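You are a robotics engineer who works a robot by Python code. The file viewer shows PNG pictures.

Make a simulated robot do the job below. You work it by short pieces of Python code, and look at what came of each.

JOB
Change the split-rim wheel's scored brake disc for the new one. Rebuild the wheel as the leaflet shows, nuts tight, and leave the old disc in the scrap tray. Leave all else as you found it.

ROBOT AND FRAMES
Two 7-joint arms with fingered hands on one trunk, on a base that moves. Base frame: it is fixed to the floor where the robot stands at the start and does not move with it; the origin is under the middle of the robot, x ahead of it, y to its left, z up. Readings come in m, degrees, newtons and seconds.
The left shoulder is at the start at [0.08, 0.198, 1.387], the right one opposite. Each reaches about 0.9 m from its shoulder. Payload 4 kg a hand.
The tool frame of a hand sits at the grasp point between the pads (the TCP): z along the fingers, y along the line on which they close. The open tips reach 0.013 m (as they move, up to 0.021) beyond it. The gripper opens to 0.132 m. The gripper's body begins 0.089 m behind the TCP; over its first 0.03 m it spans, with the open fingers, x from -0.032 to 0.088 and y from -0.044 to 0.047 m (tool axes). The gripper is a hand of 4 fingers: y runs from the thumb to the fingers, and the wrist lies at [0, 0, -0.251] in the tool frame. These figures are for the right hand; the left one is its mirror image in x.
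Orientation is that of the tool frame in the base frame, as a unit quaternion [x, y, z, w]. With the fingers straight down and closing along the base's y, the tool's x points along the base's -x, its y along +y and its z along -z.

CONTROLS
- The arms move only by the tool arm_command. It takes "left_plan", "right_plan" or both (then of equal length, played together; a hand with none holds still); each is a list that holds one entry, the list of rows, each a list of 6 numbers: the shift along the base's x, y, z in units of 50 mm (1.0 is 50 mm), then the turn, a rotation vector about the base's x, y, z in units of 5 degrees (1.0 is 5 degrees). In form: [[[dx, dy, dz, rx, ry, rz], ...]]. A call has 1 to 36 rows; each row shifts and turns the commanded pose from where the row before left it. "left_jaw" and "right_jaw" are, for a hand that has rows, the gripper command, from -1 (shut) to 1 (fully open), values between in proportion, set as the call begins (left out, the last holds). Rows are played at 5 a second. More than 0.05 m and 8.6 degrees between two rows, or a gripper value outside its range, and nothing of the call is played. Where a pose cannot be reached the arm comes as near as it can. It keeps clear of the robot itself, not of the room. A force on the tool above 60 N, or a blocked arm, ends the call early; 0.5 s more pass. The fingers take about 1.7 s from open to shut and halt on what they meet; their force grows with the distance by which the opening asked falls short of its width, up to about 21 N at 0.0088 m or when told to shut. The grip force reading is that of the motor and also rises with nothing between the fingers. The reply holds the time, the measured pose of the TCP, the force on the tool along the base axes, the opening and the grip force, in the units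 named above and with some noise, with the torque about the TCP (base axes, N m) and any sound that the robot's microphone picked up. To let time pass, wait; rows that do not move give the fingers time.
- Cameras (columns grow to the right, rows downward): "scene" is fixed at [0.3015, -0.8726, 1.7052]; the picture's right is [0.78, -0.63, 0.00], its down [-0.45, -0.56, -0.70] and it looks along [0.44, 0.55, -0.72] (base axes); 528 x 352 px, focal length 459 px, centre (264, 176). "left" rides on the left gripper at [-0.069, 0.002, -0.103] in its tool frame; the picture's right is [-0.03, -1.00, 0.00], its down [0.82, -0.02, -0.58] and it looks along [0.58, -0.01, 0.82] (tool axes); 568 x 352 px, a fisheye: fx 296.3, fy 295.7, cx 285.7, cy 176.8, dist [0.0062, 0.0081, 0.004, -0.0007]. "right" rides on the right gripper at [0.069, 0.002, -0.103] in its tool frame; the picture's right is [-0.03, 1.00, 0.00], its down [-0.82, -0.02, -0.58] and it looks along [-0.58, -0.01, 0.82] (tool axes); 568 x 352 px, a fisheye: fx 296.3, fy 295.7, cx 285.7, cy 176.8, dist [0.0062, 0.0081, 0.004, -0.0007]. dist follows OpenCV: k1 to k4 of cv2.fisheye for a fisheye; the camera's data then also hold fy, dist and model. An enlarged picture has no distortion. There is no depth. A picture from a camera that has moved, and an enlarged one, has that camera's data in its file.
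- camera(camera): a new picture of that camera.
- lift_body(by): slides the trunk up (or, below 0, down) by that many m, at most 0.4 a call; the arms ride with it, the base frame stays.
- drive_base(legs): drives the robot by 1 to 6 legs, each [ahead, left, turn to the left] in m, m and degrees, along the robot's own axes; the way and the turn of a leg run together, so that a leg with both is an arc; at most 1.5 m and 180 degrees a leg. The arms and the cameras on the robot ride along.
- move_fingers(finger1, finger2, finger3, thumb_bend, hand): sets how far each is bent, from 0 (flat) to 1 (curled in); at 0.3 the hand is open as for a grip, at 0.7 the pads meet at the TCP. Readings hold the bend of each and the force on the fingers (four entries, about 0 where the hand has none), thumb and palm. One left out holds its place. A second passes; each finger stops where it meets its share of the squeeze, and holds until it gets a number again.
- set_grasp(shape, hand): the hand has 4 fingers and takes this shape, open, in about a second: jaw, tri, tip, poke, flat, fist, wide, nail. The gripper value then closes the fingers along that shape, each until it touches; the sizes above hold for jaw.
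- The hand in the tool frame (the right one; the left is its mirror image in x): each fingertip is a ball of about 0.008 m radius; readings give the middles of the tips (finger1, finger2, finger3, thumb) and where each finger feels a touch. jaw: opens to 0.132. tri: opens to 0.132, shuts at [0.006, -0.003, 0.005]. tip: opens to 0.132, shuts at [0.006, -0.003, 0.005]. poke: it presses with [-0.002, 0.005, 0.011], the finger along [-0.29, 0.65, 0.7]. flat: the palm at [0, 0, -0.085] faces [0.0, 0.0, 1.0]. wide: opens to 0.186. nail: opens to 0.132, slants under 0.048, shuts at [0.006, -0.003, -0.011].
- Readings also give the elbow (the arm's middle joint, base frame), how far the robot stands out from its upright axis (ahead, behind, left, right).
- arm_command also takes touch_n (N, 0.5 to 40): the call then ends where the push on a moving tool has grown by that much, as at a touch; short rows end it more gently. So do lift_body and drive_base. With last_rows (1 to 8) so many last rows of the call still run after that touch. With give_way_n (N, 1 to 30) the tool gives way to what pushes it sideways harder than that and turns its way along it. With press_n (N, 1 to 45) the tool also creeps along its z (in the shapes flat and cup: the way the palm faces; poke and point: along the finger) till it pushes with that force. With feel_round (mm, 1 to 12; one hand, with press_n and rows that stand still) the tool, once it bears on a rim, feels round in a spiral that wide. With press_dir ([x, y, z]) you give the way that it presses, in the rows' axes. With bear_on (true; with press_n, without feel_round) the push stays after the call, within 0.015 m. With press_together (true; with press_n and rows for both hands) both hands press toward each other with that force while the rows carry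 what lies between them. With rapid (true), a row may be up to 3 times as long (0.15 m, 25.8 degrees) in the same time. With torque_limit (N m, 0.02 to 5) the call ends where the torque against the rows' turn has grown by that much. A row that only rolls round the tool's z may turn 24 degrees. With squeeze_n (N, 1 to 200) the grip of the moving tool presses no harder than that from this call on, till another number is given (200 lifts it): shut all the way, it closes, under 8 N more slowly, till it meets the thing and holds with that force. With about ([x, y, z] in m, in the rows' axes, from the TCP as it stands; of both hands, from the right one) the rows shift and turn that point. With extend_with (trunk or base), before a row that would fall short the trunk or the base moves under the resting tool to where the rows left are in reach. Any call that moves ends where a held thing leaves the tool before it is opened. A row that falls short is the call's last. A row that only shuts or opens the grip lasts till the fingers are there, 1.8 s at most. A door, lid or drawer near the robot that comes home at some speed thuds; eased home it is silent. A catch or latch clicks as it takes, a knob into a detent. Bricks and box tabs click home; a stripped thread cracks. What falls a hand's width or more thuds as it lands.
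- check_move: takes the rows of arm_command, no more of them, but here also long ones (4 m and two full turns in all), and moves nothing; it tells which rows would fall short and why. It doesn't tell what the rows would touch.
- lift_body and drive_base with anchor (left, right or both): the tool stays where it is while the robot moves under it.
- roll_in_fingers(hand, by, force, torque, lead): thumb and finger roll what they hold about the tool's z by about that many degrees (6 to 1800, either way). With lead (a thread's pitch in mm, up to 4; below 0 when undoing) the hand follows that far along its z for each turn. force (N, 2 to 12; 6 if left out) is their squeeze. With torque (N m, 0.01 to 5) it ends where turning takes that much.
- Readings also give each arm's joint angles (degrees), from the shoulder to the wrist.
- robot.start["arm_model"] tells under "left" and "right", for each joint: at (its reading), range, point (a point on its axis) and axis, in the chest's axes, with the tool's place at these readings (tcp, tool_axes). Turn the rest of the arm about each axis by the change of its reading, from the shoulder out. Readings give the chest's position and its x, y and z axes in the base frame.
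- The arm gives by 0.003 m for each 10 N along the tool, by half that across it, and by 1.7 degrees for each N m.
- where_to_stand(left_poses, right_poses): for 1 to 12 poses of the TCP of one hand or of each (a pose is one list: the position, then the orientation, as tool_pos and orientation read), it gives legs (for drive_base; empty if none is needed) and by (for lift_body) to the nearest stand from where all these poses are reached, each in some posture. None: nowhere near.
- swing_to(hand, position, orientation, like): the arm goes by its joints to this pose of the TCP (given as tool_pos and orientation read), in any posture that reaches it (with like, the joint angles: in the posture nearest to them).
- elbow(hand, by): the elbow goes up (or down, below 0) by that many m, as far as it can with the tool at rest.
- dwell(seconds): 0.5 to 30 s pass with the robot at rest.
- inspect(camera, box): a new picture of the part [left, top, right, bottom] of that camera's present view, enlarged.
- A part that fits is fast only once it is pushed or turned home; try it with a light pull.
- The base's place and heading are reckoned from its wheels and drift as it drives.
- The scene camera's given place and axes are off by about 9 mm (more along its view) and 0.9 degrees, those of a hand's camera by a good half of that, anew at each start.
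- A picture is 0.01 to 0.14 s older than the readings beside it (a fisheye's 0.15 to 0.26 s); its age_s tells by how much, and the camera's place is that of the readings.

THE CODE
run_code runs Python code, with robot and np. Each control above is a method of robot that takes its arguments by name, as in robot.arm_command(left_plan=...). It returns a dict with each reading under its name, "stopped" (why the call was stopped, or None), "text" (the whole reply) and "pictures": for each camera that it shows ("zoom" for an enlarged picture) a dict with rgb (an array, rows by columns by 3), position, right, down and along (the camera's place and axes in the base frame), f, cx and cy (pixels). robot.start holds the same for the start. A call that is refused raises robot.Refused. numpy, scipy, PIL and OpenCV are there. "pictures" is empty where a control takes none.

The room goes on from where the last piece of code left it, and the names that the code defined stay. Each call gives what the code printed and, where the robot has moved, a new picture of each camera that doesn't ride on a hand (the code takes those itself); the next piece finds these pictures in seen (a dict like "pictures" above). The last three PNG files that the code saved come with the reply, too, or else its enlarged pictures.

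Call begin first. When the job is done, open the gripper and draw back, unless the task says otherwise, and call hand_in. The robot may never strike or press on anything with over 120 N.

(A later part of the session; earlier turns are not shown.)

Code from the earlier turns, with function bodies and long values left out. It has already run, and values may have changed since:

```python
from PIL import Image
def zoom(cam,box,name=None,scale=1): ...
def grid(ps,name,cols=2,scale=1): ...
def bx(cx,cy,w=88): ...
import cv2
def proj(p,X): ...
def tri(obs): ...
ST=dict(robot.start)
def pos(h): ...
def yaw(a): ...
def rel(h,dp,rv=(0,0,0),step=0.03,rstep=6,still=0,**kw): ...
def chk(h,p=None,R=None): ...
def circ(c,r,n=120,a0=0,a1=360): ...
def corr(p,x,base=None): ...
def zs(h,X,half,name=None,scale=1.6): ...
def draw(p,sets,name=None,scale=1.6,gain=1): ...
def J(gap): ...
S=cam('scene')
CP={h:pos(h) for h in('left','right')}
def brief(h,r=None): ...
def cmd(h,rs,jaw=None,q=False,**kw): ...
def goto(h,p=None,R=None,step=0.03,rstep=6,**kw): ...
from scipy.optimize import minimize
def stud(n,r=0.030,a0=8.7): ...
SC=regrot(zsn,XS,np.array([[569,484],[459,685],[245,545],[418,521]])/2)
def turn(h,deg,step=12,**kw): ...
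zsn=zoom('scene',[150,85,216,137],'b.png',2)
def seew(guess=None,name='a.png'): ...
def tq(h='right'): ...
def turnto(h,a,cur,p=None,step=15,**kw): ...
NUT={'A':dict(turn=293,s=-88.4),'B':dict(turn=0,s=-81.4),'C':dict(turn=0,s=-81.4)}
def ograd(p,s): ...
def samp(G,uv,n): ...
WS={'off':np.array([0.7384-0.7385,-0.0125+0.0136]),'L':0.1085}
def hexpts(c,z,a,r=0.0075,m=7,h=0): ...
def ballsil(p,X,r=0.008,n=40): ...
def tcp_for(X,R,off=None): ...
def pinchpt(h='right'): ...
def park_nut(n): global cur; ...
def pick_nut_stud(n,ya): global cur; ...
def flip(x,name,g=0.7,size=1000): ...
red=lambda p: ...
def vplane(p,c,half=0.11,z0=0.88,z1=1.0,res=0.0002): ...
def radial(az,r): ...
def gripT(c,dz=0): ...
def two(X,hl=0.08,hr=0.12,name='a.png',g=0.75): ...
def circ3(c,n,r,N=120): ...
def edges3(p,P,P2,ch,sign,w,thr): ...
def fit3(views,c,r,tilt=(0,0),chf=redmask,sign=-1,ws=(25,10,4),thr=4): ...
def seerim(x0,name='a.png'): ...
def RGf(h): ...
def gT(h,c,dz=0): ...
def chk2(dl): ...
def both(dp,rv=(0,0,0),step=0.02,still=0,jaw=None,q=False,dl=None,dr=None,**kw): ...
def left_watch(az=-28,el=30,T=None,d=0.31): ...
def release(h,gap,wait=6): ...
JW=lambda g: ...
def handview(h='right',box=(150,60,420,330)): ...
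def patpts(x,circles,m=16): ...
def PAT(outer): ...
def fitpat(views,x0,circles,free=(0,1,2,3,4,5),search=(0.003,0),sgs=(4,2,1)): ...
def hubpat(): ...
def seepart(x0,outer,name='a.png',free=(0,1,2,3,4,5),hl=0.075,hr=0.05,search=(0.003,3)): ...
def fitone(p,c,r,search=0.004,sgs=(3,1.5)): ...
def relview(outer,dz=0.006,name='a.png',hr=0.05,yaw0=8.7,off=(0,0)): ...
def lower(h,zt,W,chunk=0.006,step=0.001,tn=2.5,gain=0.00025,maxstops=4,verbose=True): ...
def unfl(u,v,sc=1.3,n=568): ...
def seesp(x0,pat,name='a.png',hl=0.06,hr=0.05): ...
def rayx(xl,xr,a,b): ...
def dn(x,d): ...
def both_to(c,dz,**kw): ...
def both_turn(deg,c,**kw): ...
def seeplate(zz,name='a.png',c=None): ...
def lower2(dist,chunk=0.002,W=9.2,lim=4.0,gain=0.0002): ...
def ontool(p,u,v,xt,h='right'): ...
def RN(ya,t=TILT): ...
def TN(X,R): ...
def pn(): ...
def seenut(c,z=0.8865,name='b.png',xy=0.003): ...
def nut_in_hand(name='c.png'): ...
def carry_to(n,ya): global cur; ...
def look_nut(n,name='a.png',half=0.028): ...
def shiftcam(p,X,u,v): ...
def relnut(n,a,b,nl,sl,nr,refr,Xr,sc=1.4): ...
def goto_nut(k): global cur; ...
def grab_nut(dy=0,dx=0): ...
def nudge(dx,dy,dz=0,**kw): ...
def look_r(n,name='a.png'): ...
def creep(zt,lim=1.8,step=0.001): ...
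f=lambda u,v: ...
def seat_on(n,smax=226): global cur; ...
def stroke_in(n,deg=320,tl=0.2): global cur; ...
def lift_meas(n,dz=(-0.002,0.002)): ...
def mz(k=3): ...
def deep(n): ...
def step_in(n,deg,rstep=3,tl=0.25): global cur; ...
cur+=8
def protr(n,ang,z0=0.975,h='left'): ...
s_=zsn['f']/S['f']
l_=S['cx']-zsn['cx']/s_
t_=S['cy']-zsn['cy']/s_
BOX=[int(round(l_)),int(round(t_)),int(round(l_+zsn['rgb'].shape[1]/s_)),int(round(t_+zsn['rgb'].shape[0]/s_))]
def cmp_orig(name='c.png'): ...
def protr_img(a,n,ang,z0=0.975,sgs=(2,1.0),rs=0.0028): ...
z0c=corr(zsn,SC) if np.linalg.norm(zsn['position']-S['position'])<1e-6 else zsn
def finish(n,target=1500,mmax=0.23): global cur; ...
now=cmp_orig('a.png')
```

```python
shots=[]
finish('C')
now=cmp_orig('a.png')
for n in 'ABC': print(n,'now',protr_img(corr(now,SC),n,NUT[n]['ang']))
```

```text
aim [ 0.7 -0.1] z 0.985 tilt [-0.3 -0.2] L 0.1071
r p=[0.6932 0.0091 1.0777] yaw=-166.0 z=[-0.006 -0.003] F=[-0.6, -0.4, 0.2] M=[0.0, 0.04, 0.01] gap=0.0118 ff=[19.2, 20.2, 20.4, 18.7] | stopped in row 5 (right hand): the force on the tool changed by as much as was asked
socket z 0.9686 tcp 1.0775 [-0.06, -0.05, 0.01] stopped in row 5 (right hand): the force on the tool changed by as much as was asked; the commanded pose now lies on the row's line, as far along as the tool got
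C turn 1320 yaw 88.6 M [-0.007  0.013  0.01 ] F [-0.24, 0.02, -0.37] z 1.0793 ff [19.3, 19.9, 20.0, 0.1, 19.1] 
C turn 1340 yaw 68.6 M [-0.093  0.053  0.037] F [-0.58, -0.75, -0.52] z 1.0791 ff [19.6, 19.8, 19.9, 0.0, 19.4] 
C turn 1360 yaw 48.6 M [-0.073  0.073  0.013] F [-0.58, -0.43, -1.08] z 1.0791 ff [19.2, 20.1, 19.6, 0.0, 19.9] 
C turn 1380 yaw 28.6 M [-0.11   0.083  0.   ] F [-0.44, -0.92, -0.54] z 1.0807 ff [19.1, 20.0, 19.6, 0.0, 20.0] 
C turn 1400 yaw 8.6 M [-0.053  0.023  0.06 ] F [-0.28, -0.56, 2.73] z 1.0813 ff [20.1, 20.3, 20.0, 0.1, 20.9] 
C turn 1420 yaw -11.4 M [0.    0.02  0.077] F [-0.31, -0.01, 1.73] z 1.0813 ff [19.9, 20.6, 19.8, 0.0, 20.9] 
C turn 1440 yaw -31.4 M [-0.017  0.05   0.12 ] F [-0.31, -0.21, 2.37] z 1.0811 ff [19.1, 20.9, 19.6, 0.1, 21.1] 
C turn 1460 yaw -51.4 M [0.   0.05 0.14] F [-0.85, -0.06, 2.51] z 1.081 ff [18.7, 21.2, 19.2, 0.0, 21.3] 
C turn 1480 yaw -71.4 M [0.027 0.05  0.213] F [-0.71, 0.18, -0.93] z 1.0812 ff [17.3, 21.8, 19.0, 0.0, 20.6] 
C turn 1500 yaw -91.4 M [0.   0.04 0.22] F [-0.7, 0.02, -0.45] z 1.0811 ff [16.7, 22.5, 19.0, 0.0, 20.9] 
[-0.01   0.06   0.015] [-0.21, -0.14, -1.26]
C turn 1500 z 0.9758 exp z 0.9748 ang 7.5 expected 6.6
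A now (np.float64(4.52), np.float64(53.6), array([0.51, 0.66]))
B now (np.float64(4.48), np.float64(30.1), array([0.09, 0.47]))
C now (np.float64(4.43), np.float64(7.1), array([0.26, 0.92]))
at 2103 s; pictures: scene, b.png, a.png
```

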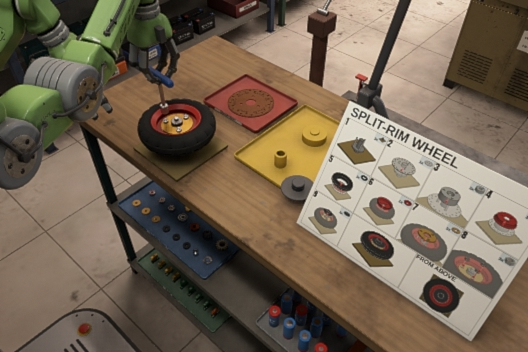

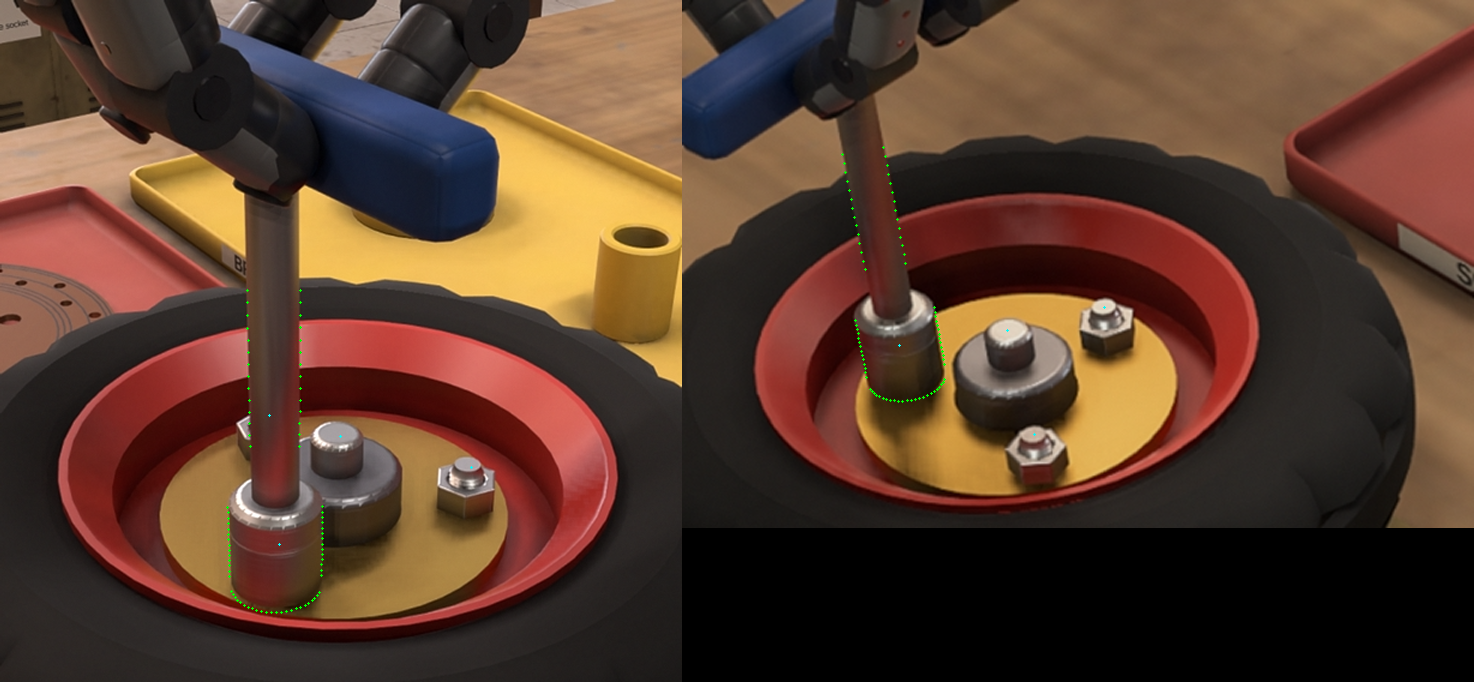

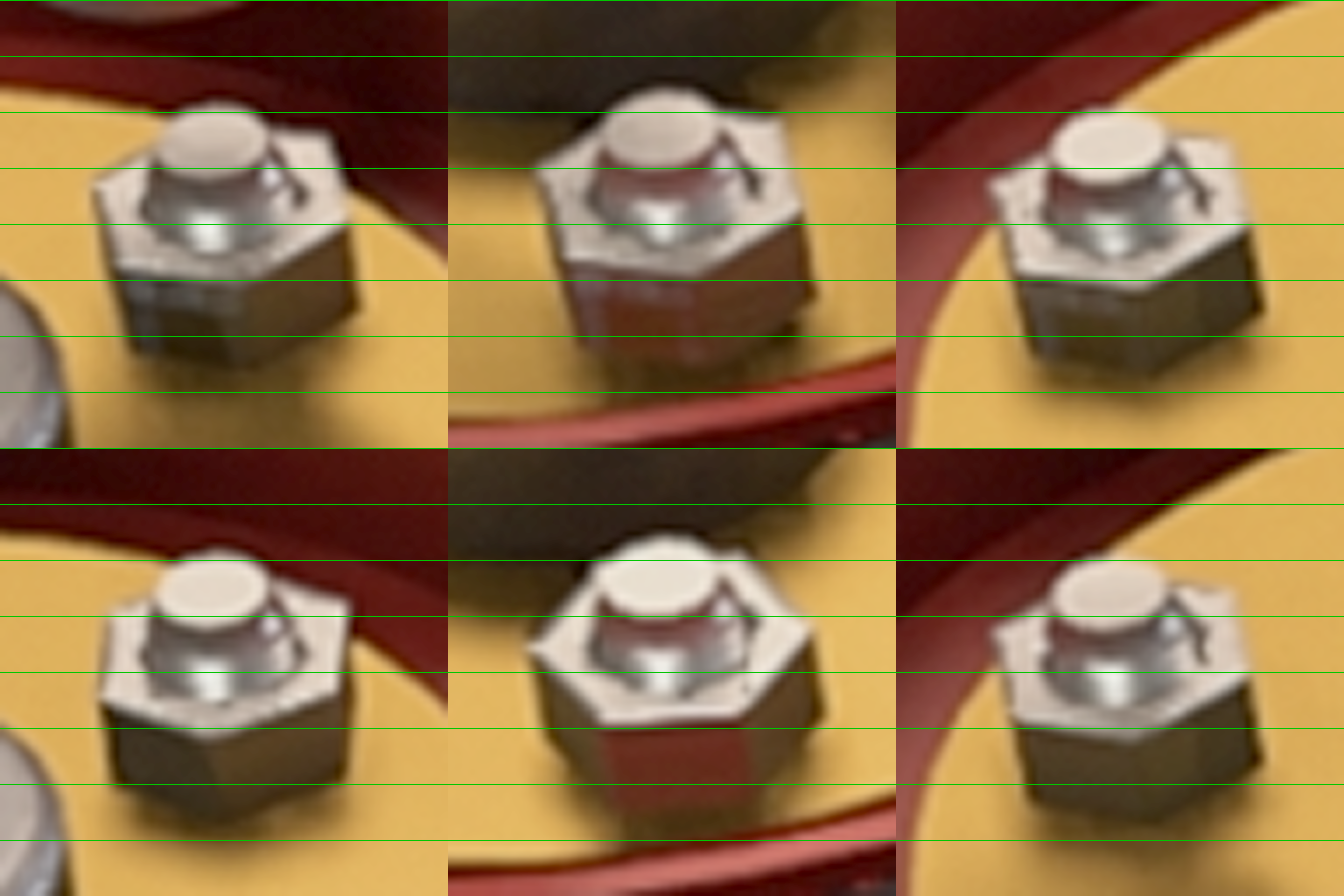

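```python
NUT['A']['ang']=53.3; NUT['B']['ang']=29
shots=[]
for n in 'AB':
    assert seat_on(n,smax=130); deep(n); rel('right',[0,0,0.0006],q=True); NUT[n]['turn']-=7
    tot=0
    for d in (5,2,2,2,2,2):
        m,st=step_in(n,d,rstep=1.5,tl=0.3); tot+=d
        if m>0.19 or st: break
    turn('right',8,step=4,q=True); cur+=8
    lift_meas(n); NUT[n]['z']=0.9748
```

```text
aim [ 0.8 -0.7] z 0.9839 tilt [0.6 1.2] L 0.1081
r p=[ 0.7414 -0.0112  1.0837] yaw=83.0 z=[-0.006 -0.002] F=[-0.1, -1.0, -0.4] M=[0.03, 0.02, -0.02] gap=0.0127 ff=[18.7, 21.4, 21.3, 18.7] | stopped in row 7 (right hand): the force on the tool changed by as much as was asked
r p=[ 0.7412 -0.0109  1.0776] yaw=83.4 z=[0.    0.003] F=[0.3, 0.7, -0.5] M=[0.07, 0.03, -0.04] gap=0.0127 ff=[18.7, 21.9, 21.7, 18.4] | stopped in row 4 (right hand): the force on the tool changed by as much as was asked
socket z 0.9692 tcp 1.0776 [-0.19, 0.26, 0.41] stopped in row 4 (right hand): the force on the tool changed by as much as was asked; the commanded pose now lies on the row's line, as far along as the tool got
A turn 1512 yaw 78.3 M [0.11  0.033 0.04 ] F [-0.18, 0.78, -1.3] z 1.0781 ff [18.1, 22.3, 21.3, 0.0, 18.6] 
A turn 1514 yaw 76.3 M [0.073 0.07  0.163] F [-1.36, 0.55, -2.81] z 1.0783 ff [17.4, 22.1, 18.9, 0.0, 19.5] 
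A turn 1516 yaw 74.3 M [0.027 0.017 0.28 ] F [-1.17, -0.21, -0.28] z 1.079 ff [16.2, 23.1, 17.8, 0.0, 20.5] 
A turn 1516 z 0.9755 exp z 0.9747 ang 52.0 expected 52.3
  aim [0.1 0.7] z 0.9833 tilt [-0.2  0.8] L 0.1087
r p=[ 0.7004 -0.0427  1.0786] yaw=119.2 z=[-0.003 -0.001] F=[-0.3, -0.6, -0.2] M=[-0.03, 0.03, -0.01] gap=0.0118 ff=[18.8, 20.5, 20.0, 19.1] | stopped in row 4 (right hand): the force on the tool changed by as much as was asked
socket z 0.9688 tcp 1.0778 [-0.04, -0.15, -0.6] stopped in row 4 (right hand): the force on the tool changed by as much as was asked; the commanded pose now lies on the row's line, as far along as the tool got
B turn 1478 yaw 114 M [-0.023  0.007 -0.013] F [-0.04, -0.61, -1.21] z 1.0789 ff [19.0, 20.4, 19.9, 0.1, 19.2] 
B turn 1480 yaw 112 M [-0.01   0.023  0.063] F [-0.26, -0.68, -0.71] z 1.0788 ff [18.4, 20.9, 19.3, 0.0, 19.8] 
B turn 1482 yaw 110 M [-0.057 -0.017  0.193] F [-0.03, -0.45, -1.31] z 1.0788 ff [18.2, 21.7, 18.1, 0.1, 21.5] 
B turn 1482 z 0.9748 exp z 0.9749 ang 27.6 expected 28
at 2149 s; pictures: scene, b.png
```

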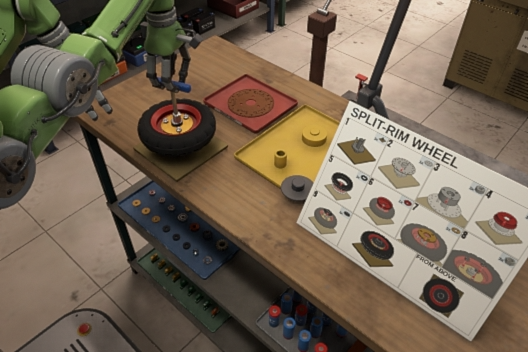

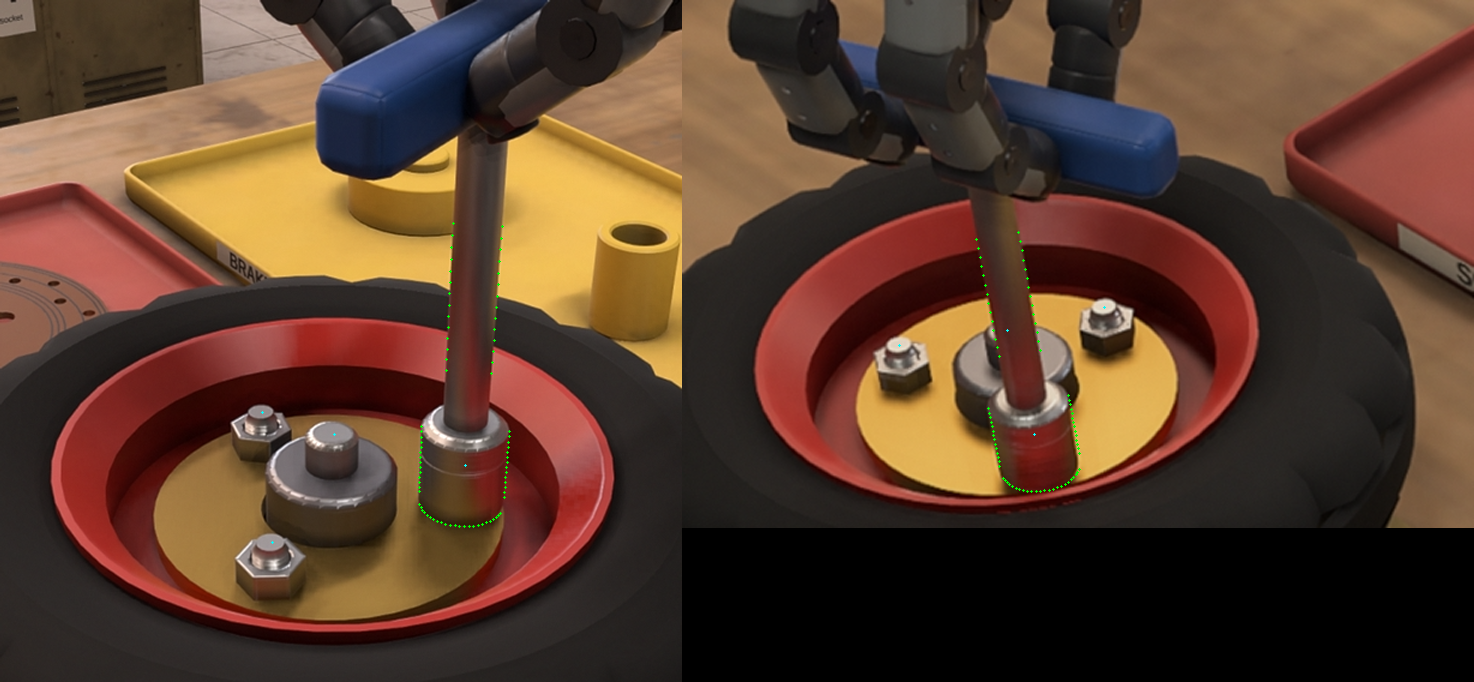

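```python
turnto('right',98.6,cur,[*stud('B'),1.107],q=True,still=2); cur=98.6
x=seew(np.r_[CP['right'][:2],CP['right'][2]-WS['L'],0,0],name=None); off=CP['right'][:2]-x[:2]; print(off,CP['right'][2]-x[2],np.degrees(x[3:]))
goto('right',[CP['right'][0],CP['right'][1],1.118],q=True)
HS=np.array([0.8788,-0.2295])
goto('right',[*(HS+off),1.118],step=0.02,q=True)
goto('right',[*(HS+off),1.04],step=0.01,still=3)
def look_hold(name='a.png'):
    a=zs('left',[*HS,0.93],0.03); b=zs('right',[*HS,0.92],0.035); c=zoom('scene',bx(*proj(corr(S,SC),[*HS,0.925])[0],44))
    I=np.zeros((568,568*2+528,3),np.uint8); I[:,:568]=a['rgb'][::-1,::-1]; I[:,568:1136]=b['rgb'][::-1,::-1]; I[:352,1136:]=c['rgb']; Image.fromarray(I).save(name); return a,b,c
a,b,c=look_hold()
```

```text
[0.0005 0.0008] 0.10882642646510143 [0.0235 1.0957]
r p=[ 0.8808 -0.2281  1.0404] yaw=98.5 z=[0. 0.] F=[-0.5, 0.4, -1.3] M=[0.04, -0.01, 0.02] gap=0.0123 ff=[19.6, 19.4, 18.7, 20.5] Fm=[0.22, 0.04, -0.98]
at 2158 s; pictures: scene, a.png
```

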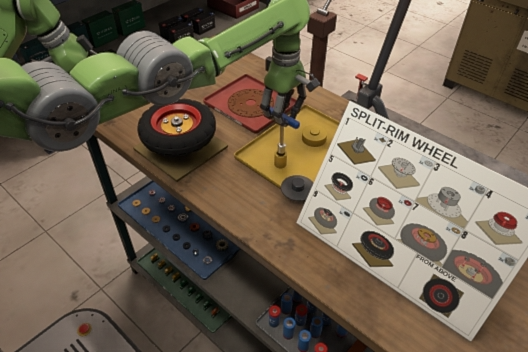

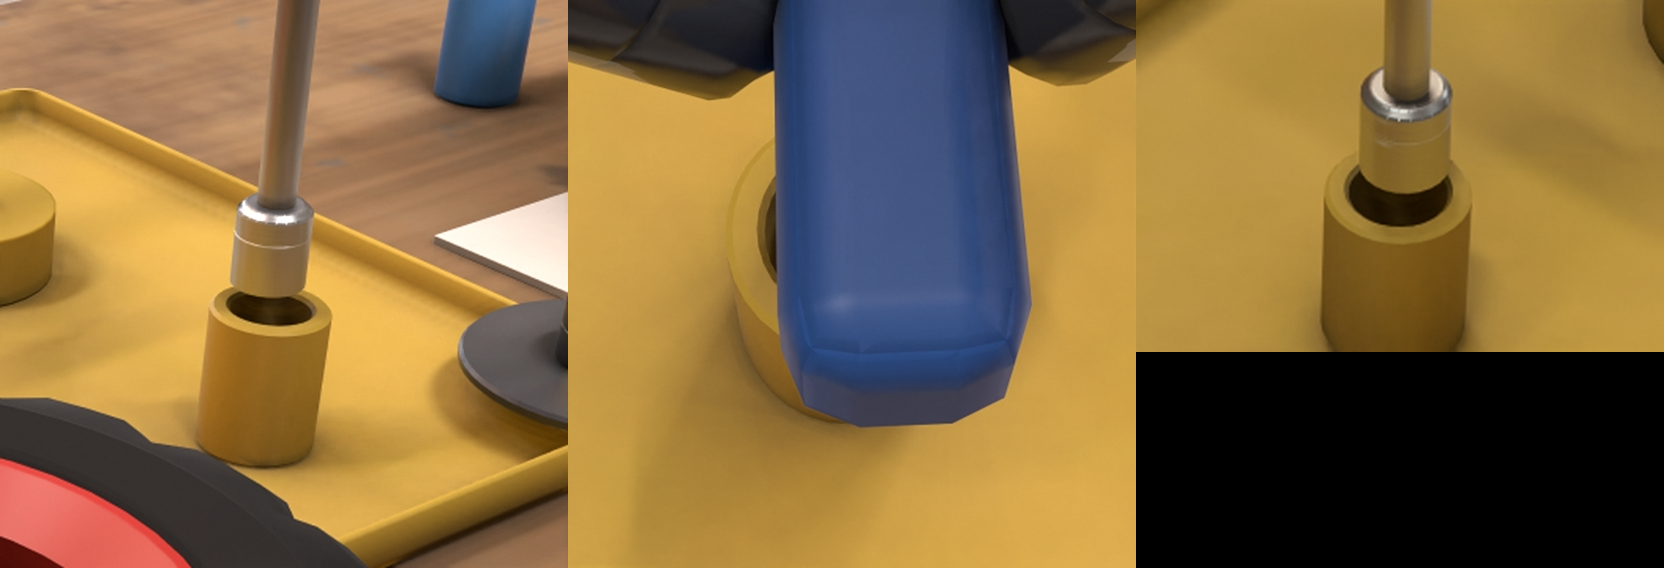

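```python
rel('right',[-0.0014,-0.0002,0],q=True)
rel('right',[0,0,-0.005],step=0.002,touch_n=2.5,still=2,q=True)
a,b,c=look_hold('b.png')
ok=lower('right',0.9945,0.9,chunk=0.008,step=0.002,maxstops=2); print(ok); brief('right',ST)
a,b,c=look_hold()
```

```text
z 1.0265 F [-0.25  0.14 -1.27] M [-0.02, 0.0, 0.01] 
  z 1.0202 F [ 0.32  0.25 -1.09] M [0.04, 0.05, 0.01] 
  z 1.013 F [-0.11  0.23 -1.03] M [0.03, -0.01, -0.02] 
  z 1.005 F [ 0.15 -0.2  -1.17] M [-0.01, 0.01, 0.01] 
  z 0.996 F [ 0.1   0.23 -1.38] M [0.03, -0.02, -0.01] 
  z 0.9939 F [-0.33 -0.12 -1.49] M [0.01, 0.0, 0.0] 
True
r p=[ 0.8791 -0.2285  0.9939] yaw=98.5 z=[0. 0.] F=[0.4, -0.4, -1.1] M=[0.01, 0.0, 0.0] gap=0.0118 ff=[19.6, 18.9, 19.5, 19.2] Fm=[-0.33, -0.12, -1.49]
at 2169 s; pictures: scene, b.png, a.png
```

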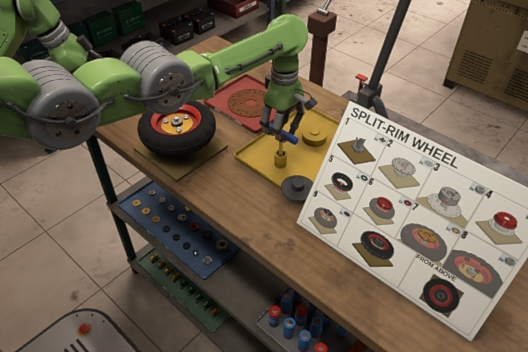

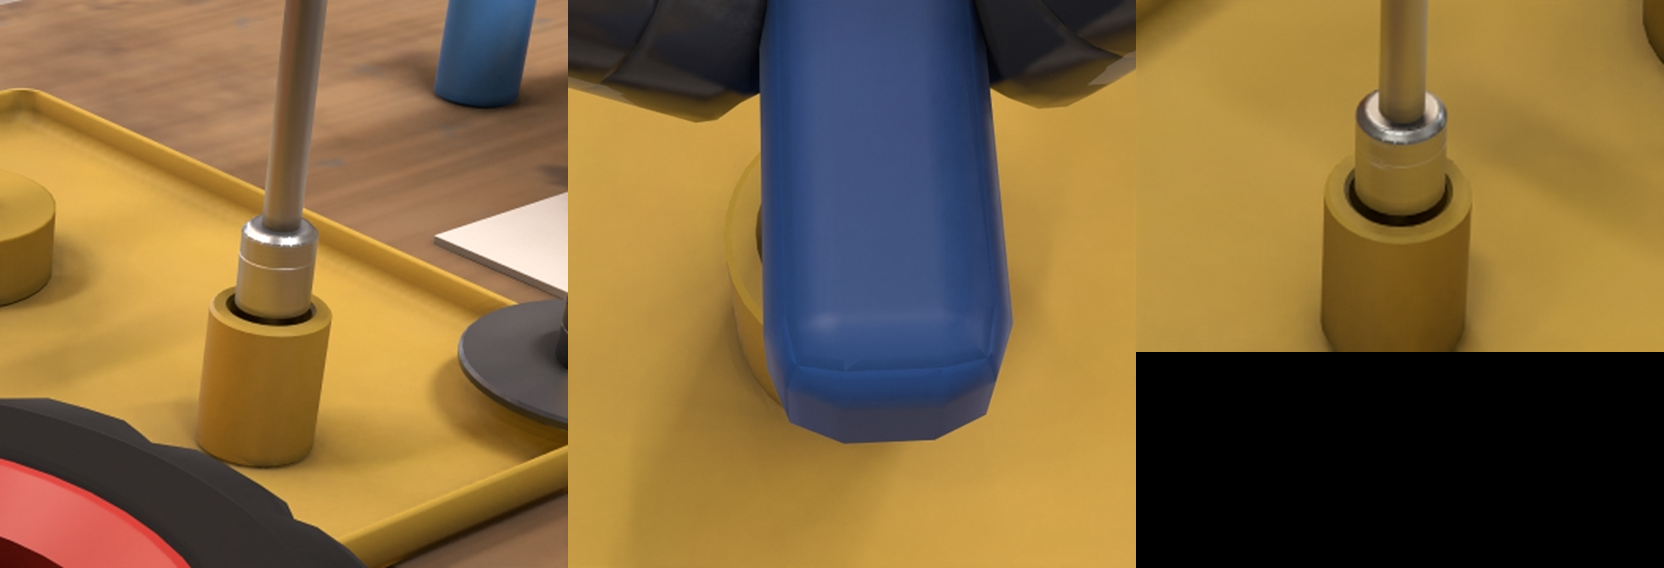

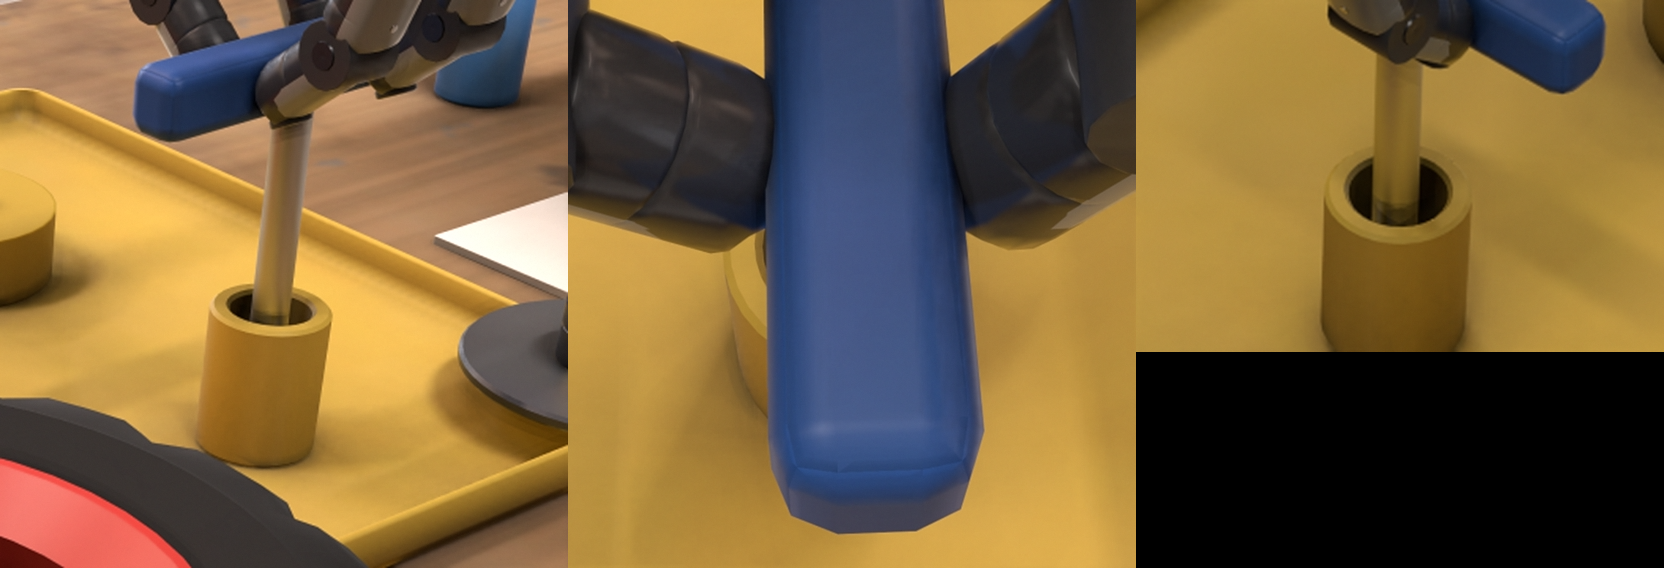

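```python
r=rel('right',[0,0,-0.004],step=0.001,touch_n=2,still=2)
release('right',0.05)
rel('right',[0,0,0.05],step=0.008,q=True)
goto('right',[0.80,-0.30,1.045],step=0.02,q=True,still=2)
b=zs('right',[0.835,-0.335,0.9],0.07); a=zs('left',[0.835,-0.335,0.9],0.06); c=zoom('scene',bx(*proj(corr(S,SC),[0.835,-0.335,0.9])[0],66))
I=np.zeros((568,568*2+528,3),np.uint8); I[:,:568]=a['rgb'][::-1,::-1]; I[:b['rgb'].shape[0],568:568+b['rgb'].shape[1]]=b['rgb'][::-1,::-1]; I[:352,1136:]=c['rgb']; Image.fromarray(I).save('a.png')
print(b['rgb'].shape)
```

```text
r p=[ 0.8795 -0.2285  0.9936] yaw=98.5 z=[0. 0.] F=[-0.5, 0.6, 0.9] M=[0.01, -0.01, 0.02] gap=0.0118 ff=[19.7, 19.1, 19.5, 19.0] | stopped in row 3 (right hand): the force on the tool changed by as much as was asked
(568, 568, 3)
at 2176 s; pictures: scene, a.png
```

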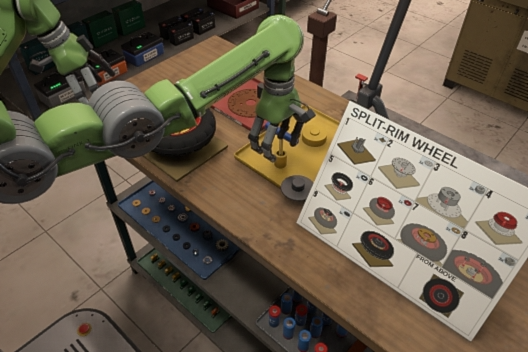

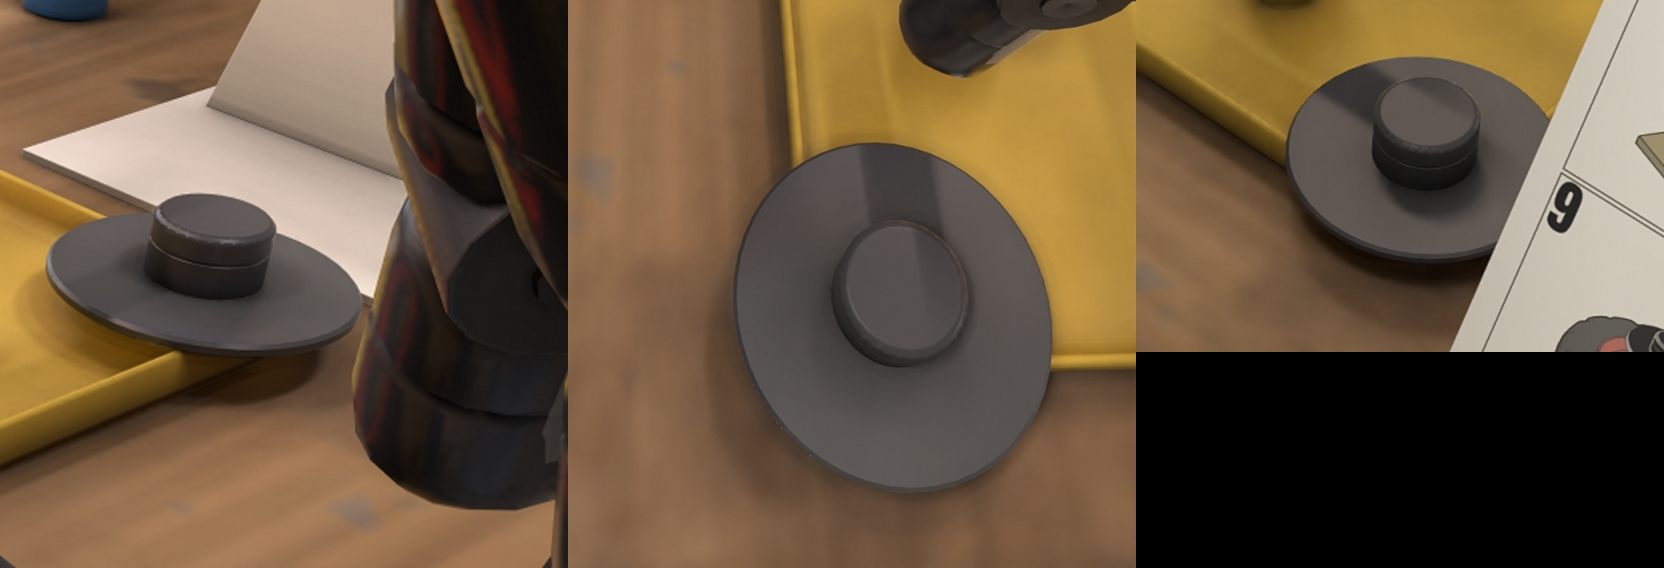

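```python
cs=corr(c,SC)
K,e=tri([(a,568-215,568-217),(b,568-335,568-283),(cs,291,112)]); print('knob top',K,e)
K2,e=tri([(b,568-335,568-283),(cs,291,112)]); print(K2,e)
PCAP=[(0,0,0.0408)]
xd=fitpat([b,cs,a],[*K[:2],K[2]-0.016,0,0,0],PCAP,free=(0,1,2,4,5),search=(0.003,0),sgs=(5,3,1.5)); print('disc',xd,np.degrees(xd[4:]))
grid([{'rgb':np.pad(draw(q,[patpts(xd,PCAP)[0],circ(K,0.0135,24)],scale=1,gain=1.4)['rgb'],((0,568-q['rgb'].shape[0]),(0,568-q['rgb'].shape[1]),(0,0)))} for q in(a,b,cs)],'b.png',cols=3)
goto('right',[0.745,-0.27,1.05],step=0.02,q=True,jaw=J(0.042))
turnto('right',-81.4,cur,step=12,q=True); cur=-81.4
chk('right',[*K[:2],0.91],yaw(-81.4))
```

```text
knob top [ 0.85   -0.3263  0.9163] [0.0012466493137775936, 0.0014422200970962819, 0.002028303081653881]
[ 0.8516 -0.3243  0.9109] [0.000780083719741465, 0.0007800837197415416]
disc [ 0.8502 -0.3255  0.8999  0.     -0.021   0.0201] [-1.2022  1.152 ]
every row is in reach
right fingertips at the last pose, as now bent (base frame): [[0.876, -0.303, 0.905], [0.882, -0.339, 0.905], [0.824, -0.347, 0.905], [0.819, -0.312, 0.905]]
at 2182 s; pictures: scene, b.png
```

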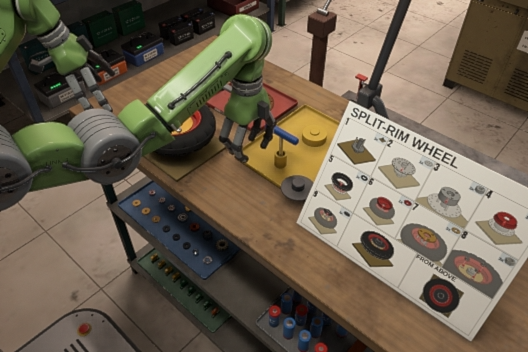

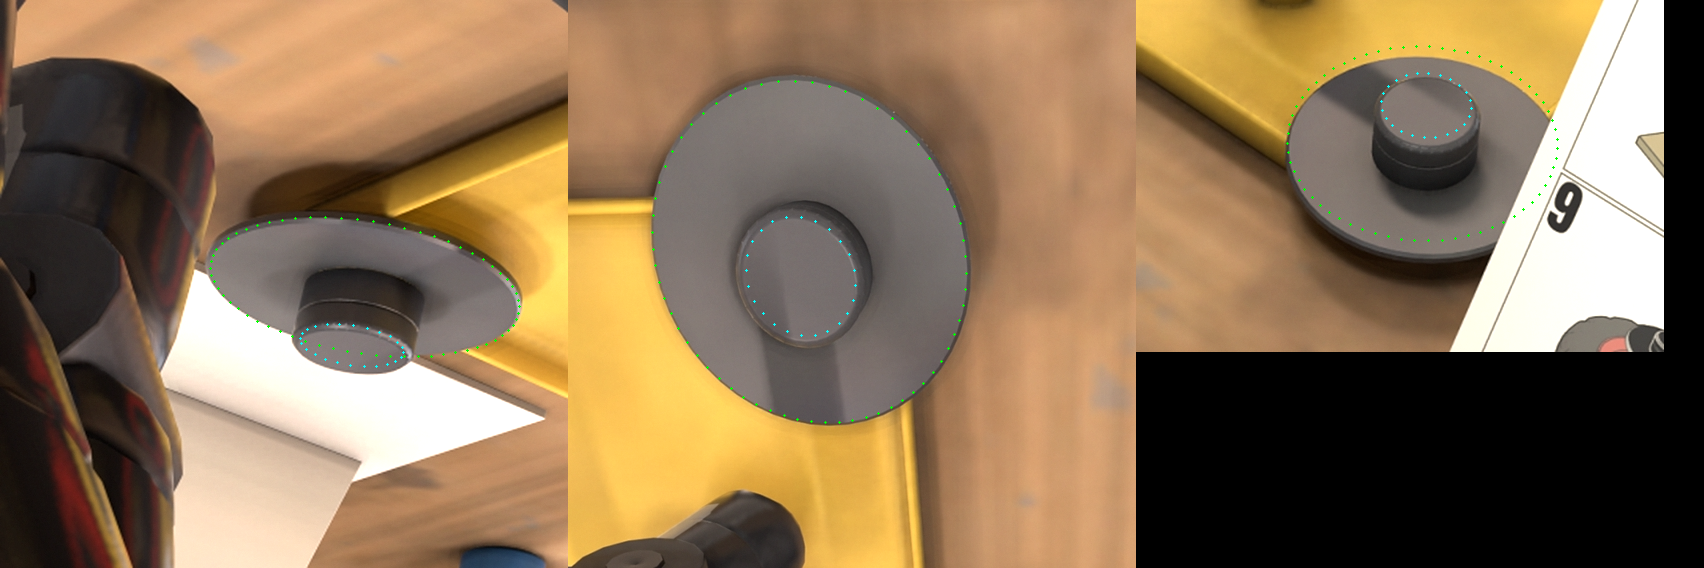

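```python
KC=np.array([0.8503,-0.3255])
goto('right',[0.775,-0.337,1.0],yaw(-81.4),step=0.02,q=True)
goto('right',[0.775,-0.337,0.945],step=0.015,q=True)
r=goto('right',[*KC,0.945],step=0.005,touch_n=2.5,still=2)
def look_cap(X,name='a.png',hl=0.1,hr=0.06,w=110):
    b=zs('right',X,hr); a=zs('left',X,hl); c=zoom('scene',bx(*proj(corr(S,SC),np.array(X)+[0,0,0.03])[0],w))
    I=np.zeros((568,568*2+528,3),np.uint8); I[:a['rgb'].shape[0],:a['rgb'].shape[1]]=a['rgb'][::-1,::-1]; I[:b['rgb'].shape[0],568:568+b['rgb'].shape[1]]=b['rgb'][::-1,::-1]; I[:352,1136:]=c['rgb']
    Image.fromarray(np.clip((I/255.)**0.8*255,0,255).astype(np.uint8)).save(name); return a,b,c
a,b,c=look_cap([*KC,0.92],hl=0.12)
xd=fitpat([b],[*KC,0.899,0,0,0],PCAP+[],free=(0,1),search=(0.004,0),sgs=(5,3,1.5)); print(xd)
xk=fitpat([b],[*KC,0.914,0,0,0],[(0,0,0.0148)],free=(0,1),search=(0.004,0),sgs=(5,3,1.5)); print(xk)
draw(b,[patpts(xd,PCAP)[0],patpts(xk,[(0,0,0.0148)])[0]],'b.png',1.4,gain=1.4)
```

```text
r p=[ 0.8503 -0.3237  0.9462] yaw=-81.1 z=[-0.006 -0.   ] F=[-0.5, 0.4, -0.4] M=[-0.02, 0.02, 0.02] gap=0.043 ff=[0.0, 0.0, 0.0, 0.0] Fm=[-0.03, 0.11, -0.4]
[ 0.8522 -0.3279  0.899   0.      0.      0.    ]
[ 0.8526 -0.3296  0.914   0.      0.      0.    ]
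at 2189 s; pictures: scene, a.png, b.png
```

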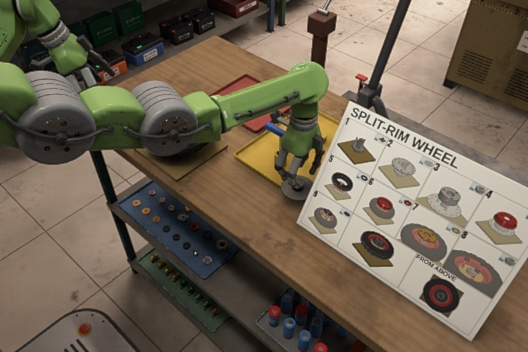

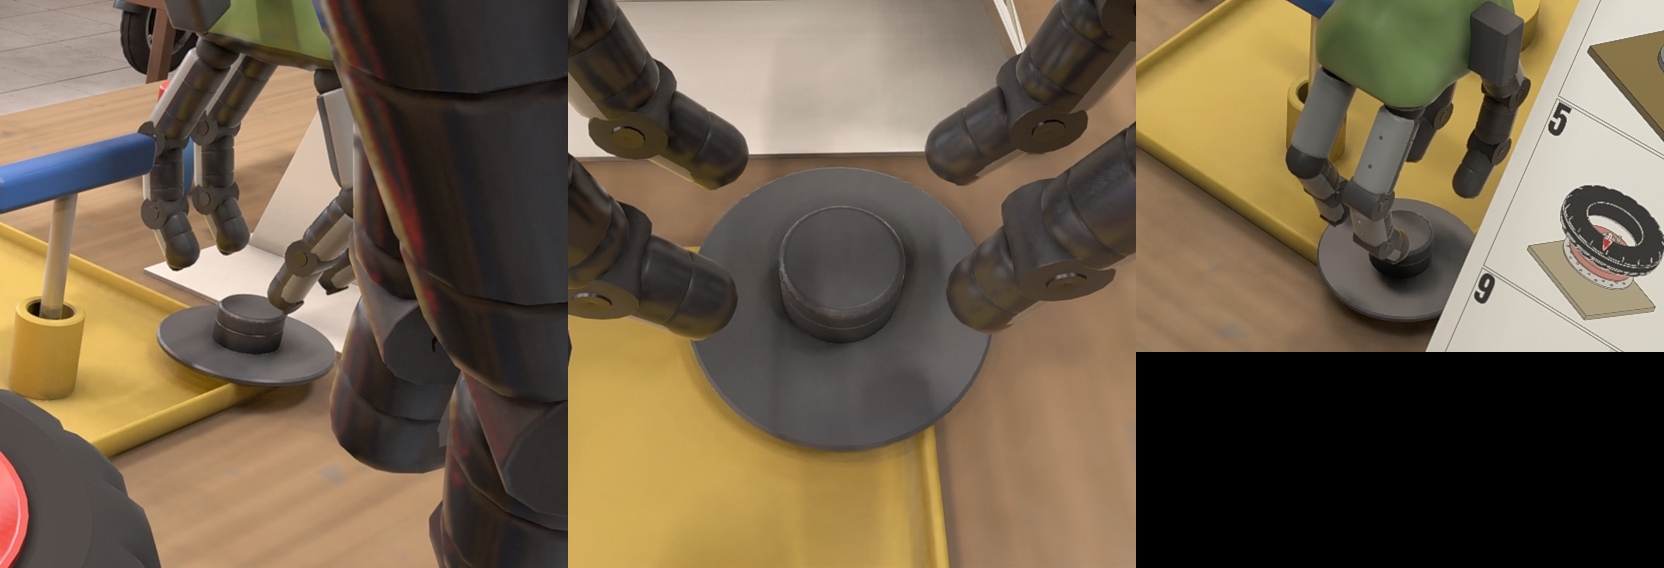

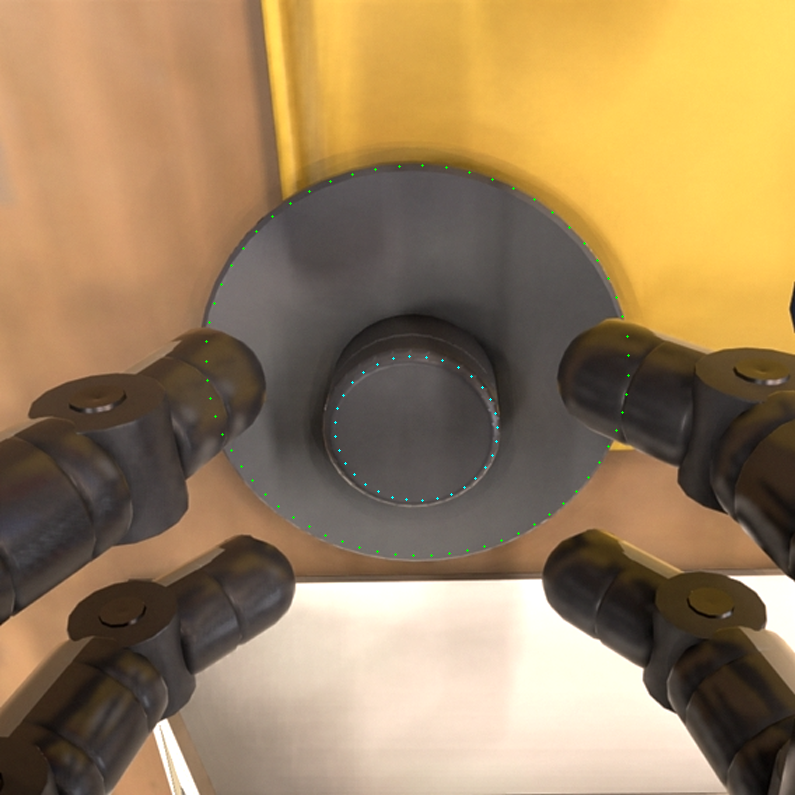

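```python
KC=np.array([0.8515,-0.327])
goto('right',[*KC,0.93],step=0.004,touch_n=2.5,q=True)
r=goto('right',[*KC,0.9165],step=0.002,touch_n=2.5,still=2)
a,b,c=look_cap([*KC,0.91],'b.png',hl=0.08,w=66)
xd=fitpat([b],[*KC,0.8995,0,0,0],PCAP,free=(0,1),search=(0.004,0),sgs=(5,3,1.5)); print(xd,pos('right'))
```

```text
r p=[ 0.8519 -0.3273  0.916 ] yaw=-81.2 z=[-0.006  0.002] F=[0.0, 0.4, 0.4] M=[0.02, 0.01, -0.01] gap=0.043 ff=[0.0, 0.0, 0.0, 0.1] Fm=[0.28, -0.23, -0.18]
[ 0.8516 -0.3283  0.8995  0.      0.      0.    ] [ 0.8519 -0.3273  0.916 ]
at 2192 s; pictures: scene, b.png
```

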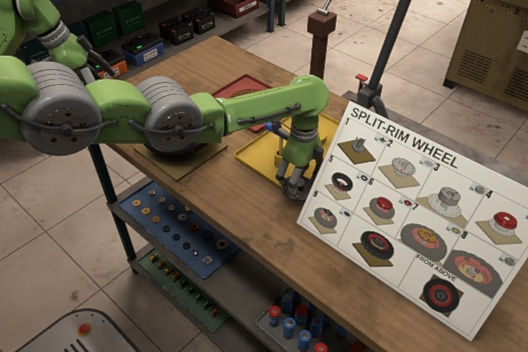

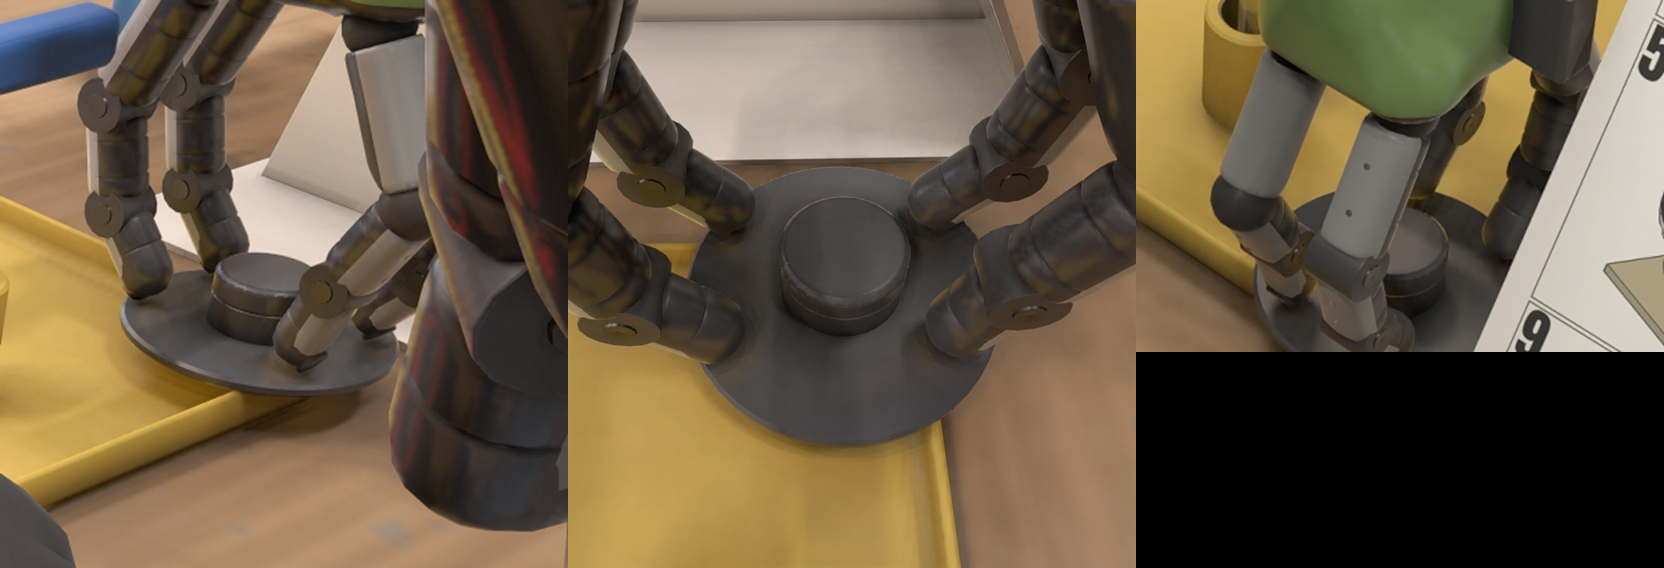

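```python
rel('right',[-0.002,-0.0005,-0.001],q=True,still=1)
cmd('right',[[0]*6]*10,jaw=-1,squeeze_n=7); tq()
cmd('right',[[0]*6]*4); tq()
r=rel('right',[0,0,0.02],step=0.003,still=2); tq()
a,b,c=look_cap(pos('right')-[0,0,0.008],'b.png',hl=0.08,w=90)
```

```text
r p=[ 0.8513 -0.3269  0.9152] yaw=-81.1 z=[-0.004  0.001] F=[0.8, -0.3, -0.3] M=[-0.03, 0.01, -0.03] gap=0.0092 ff=[4.6, 5.8, 4.7, 4.7] Fm=[0.14, -0.03, 0.12]
yaw=-81.1 z=0.9152 M=[-0.03, 0.01, -0.03] F=[0.14, -0.03, 0.12] tipsy=[ 10.6  10.9 -12.3 -10.3] ff=[4.6, 5.8, 4.7, 0.0, 4.7, 0.0]
r p=[ 0.8513 -0.3269  0.9152] yaw=-81.1 z=[-0.004  0.001] F=[-0.2, -0.6, -0.6] M=[0.01, 0.02, 0.02] gap=0.0092 ff=[4.7, 5.9, 4.7, 4.7] Fm=[0.06, 0.12, 0.0]
yaw=-81.1 z=0.9152 M=[0.01, 0.02, 0.02] F=[0.06, 0.12, 0.0] tipsy=[ 10.6  10.9 -12.3 -10.3] ff=[4.7, 5.9, 4.7, 0.0, 4.7, 0.0]
r p=[ 0.849  -0.3293  0.9354] yaw=-81.2 z=[-0.003  0.003] F=[-0.9, 0.3, 0.1] M=[-0.01, 0.01, 0.03] gap=0.0092 ff=[4.7, 5.9, 4.7, 4.8] Fm=[-0.2, -0.09, -0.3]
yaw=-81.2 z=0.9354 M=[-0.01, 0.01, 0.03] F=[-0.2, -0.09, -0.3] tipsy=[ 10.6  10.9 -12.3 -10.3] ff=[4.7, 5.9, 4.7, 0.0, 4.8, 0.0]
at 2199 s; pictures: scene, b.png
```

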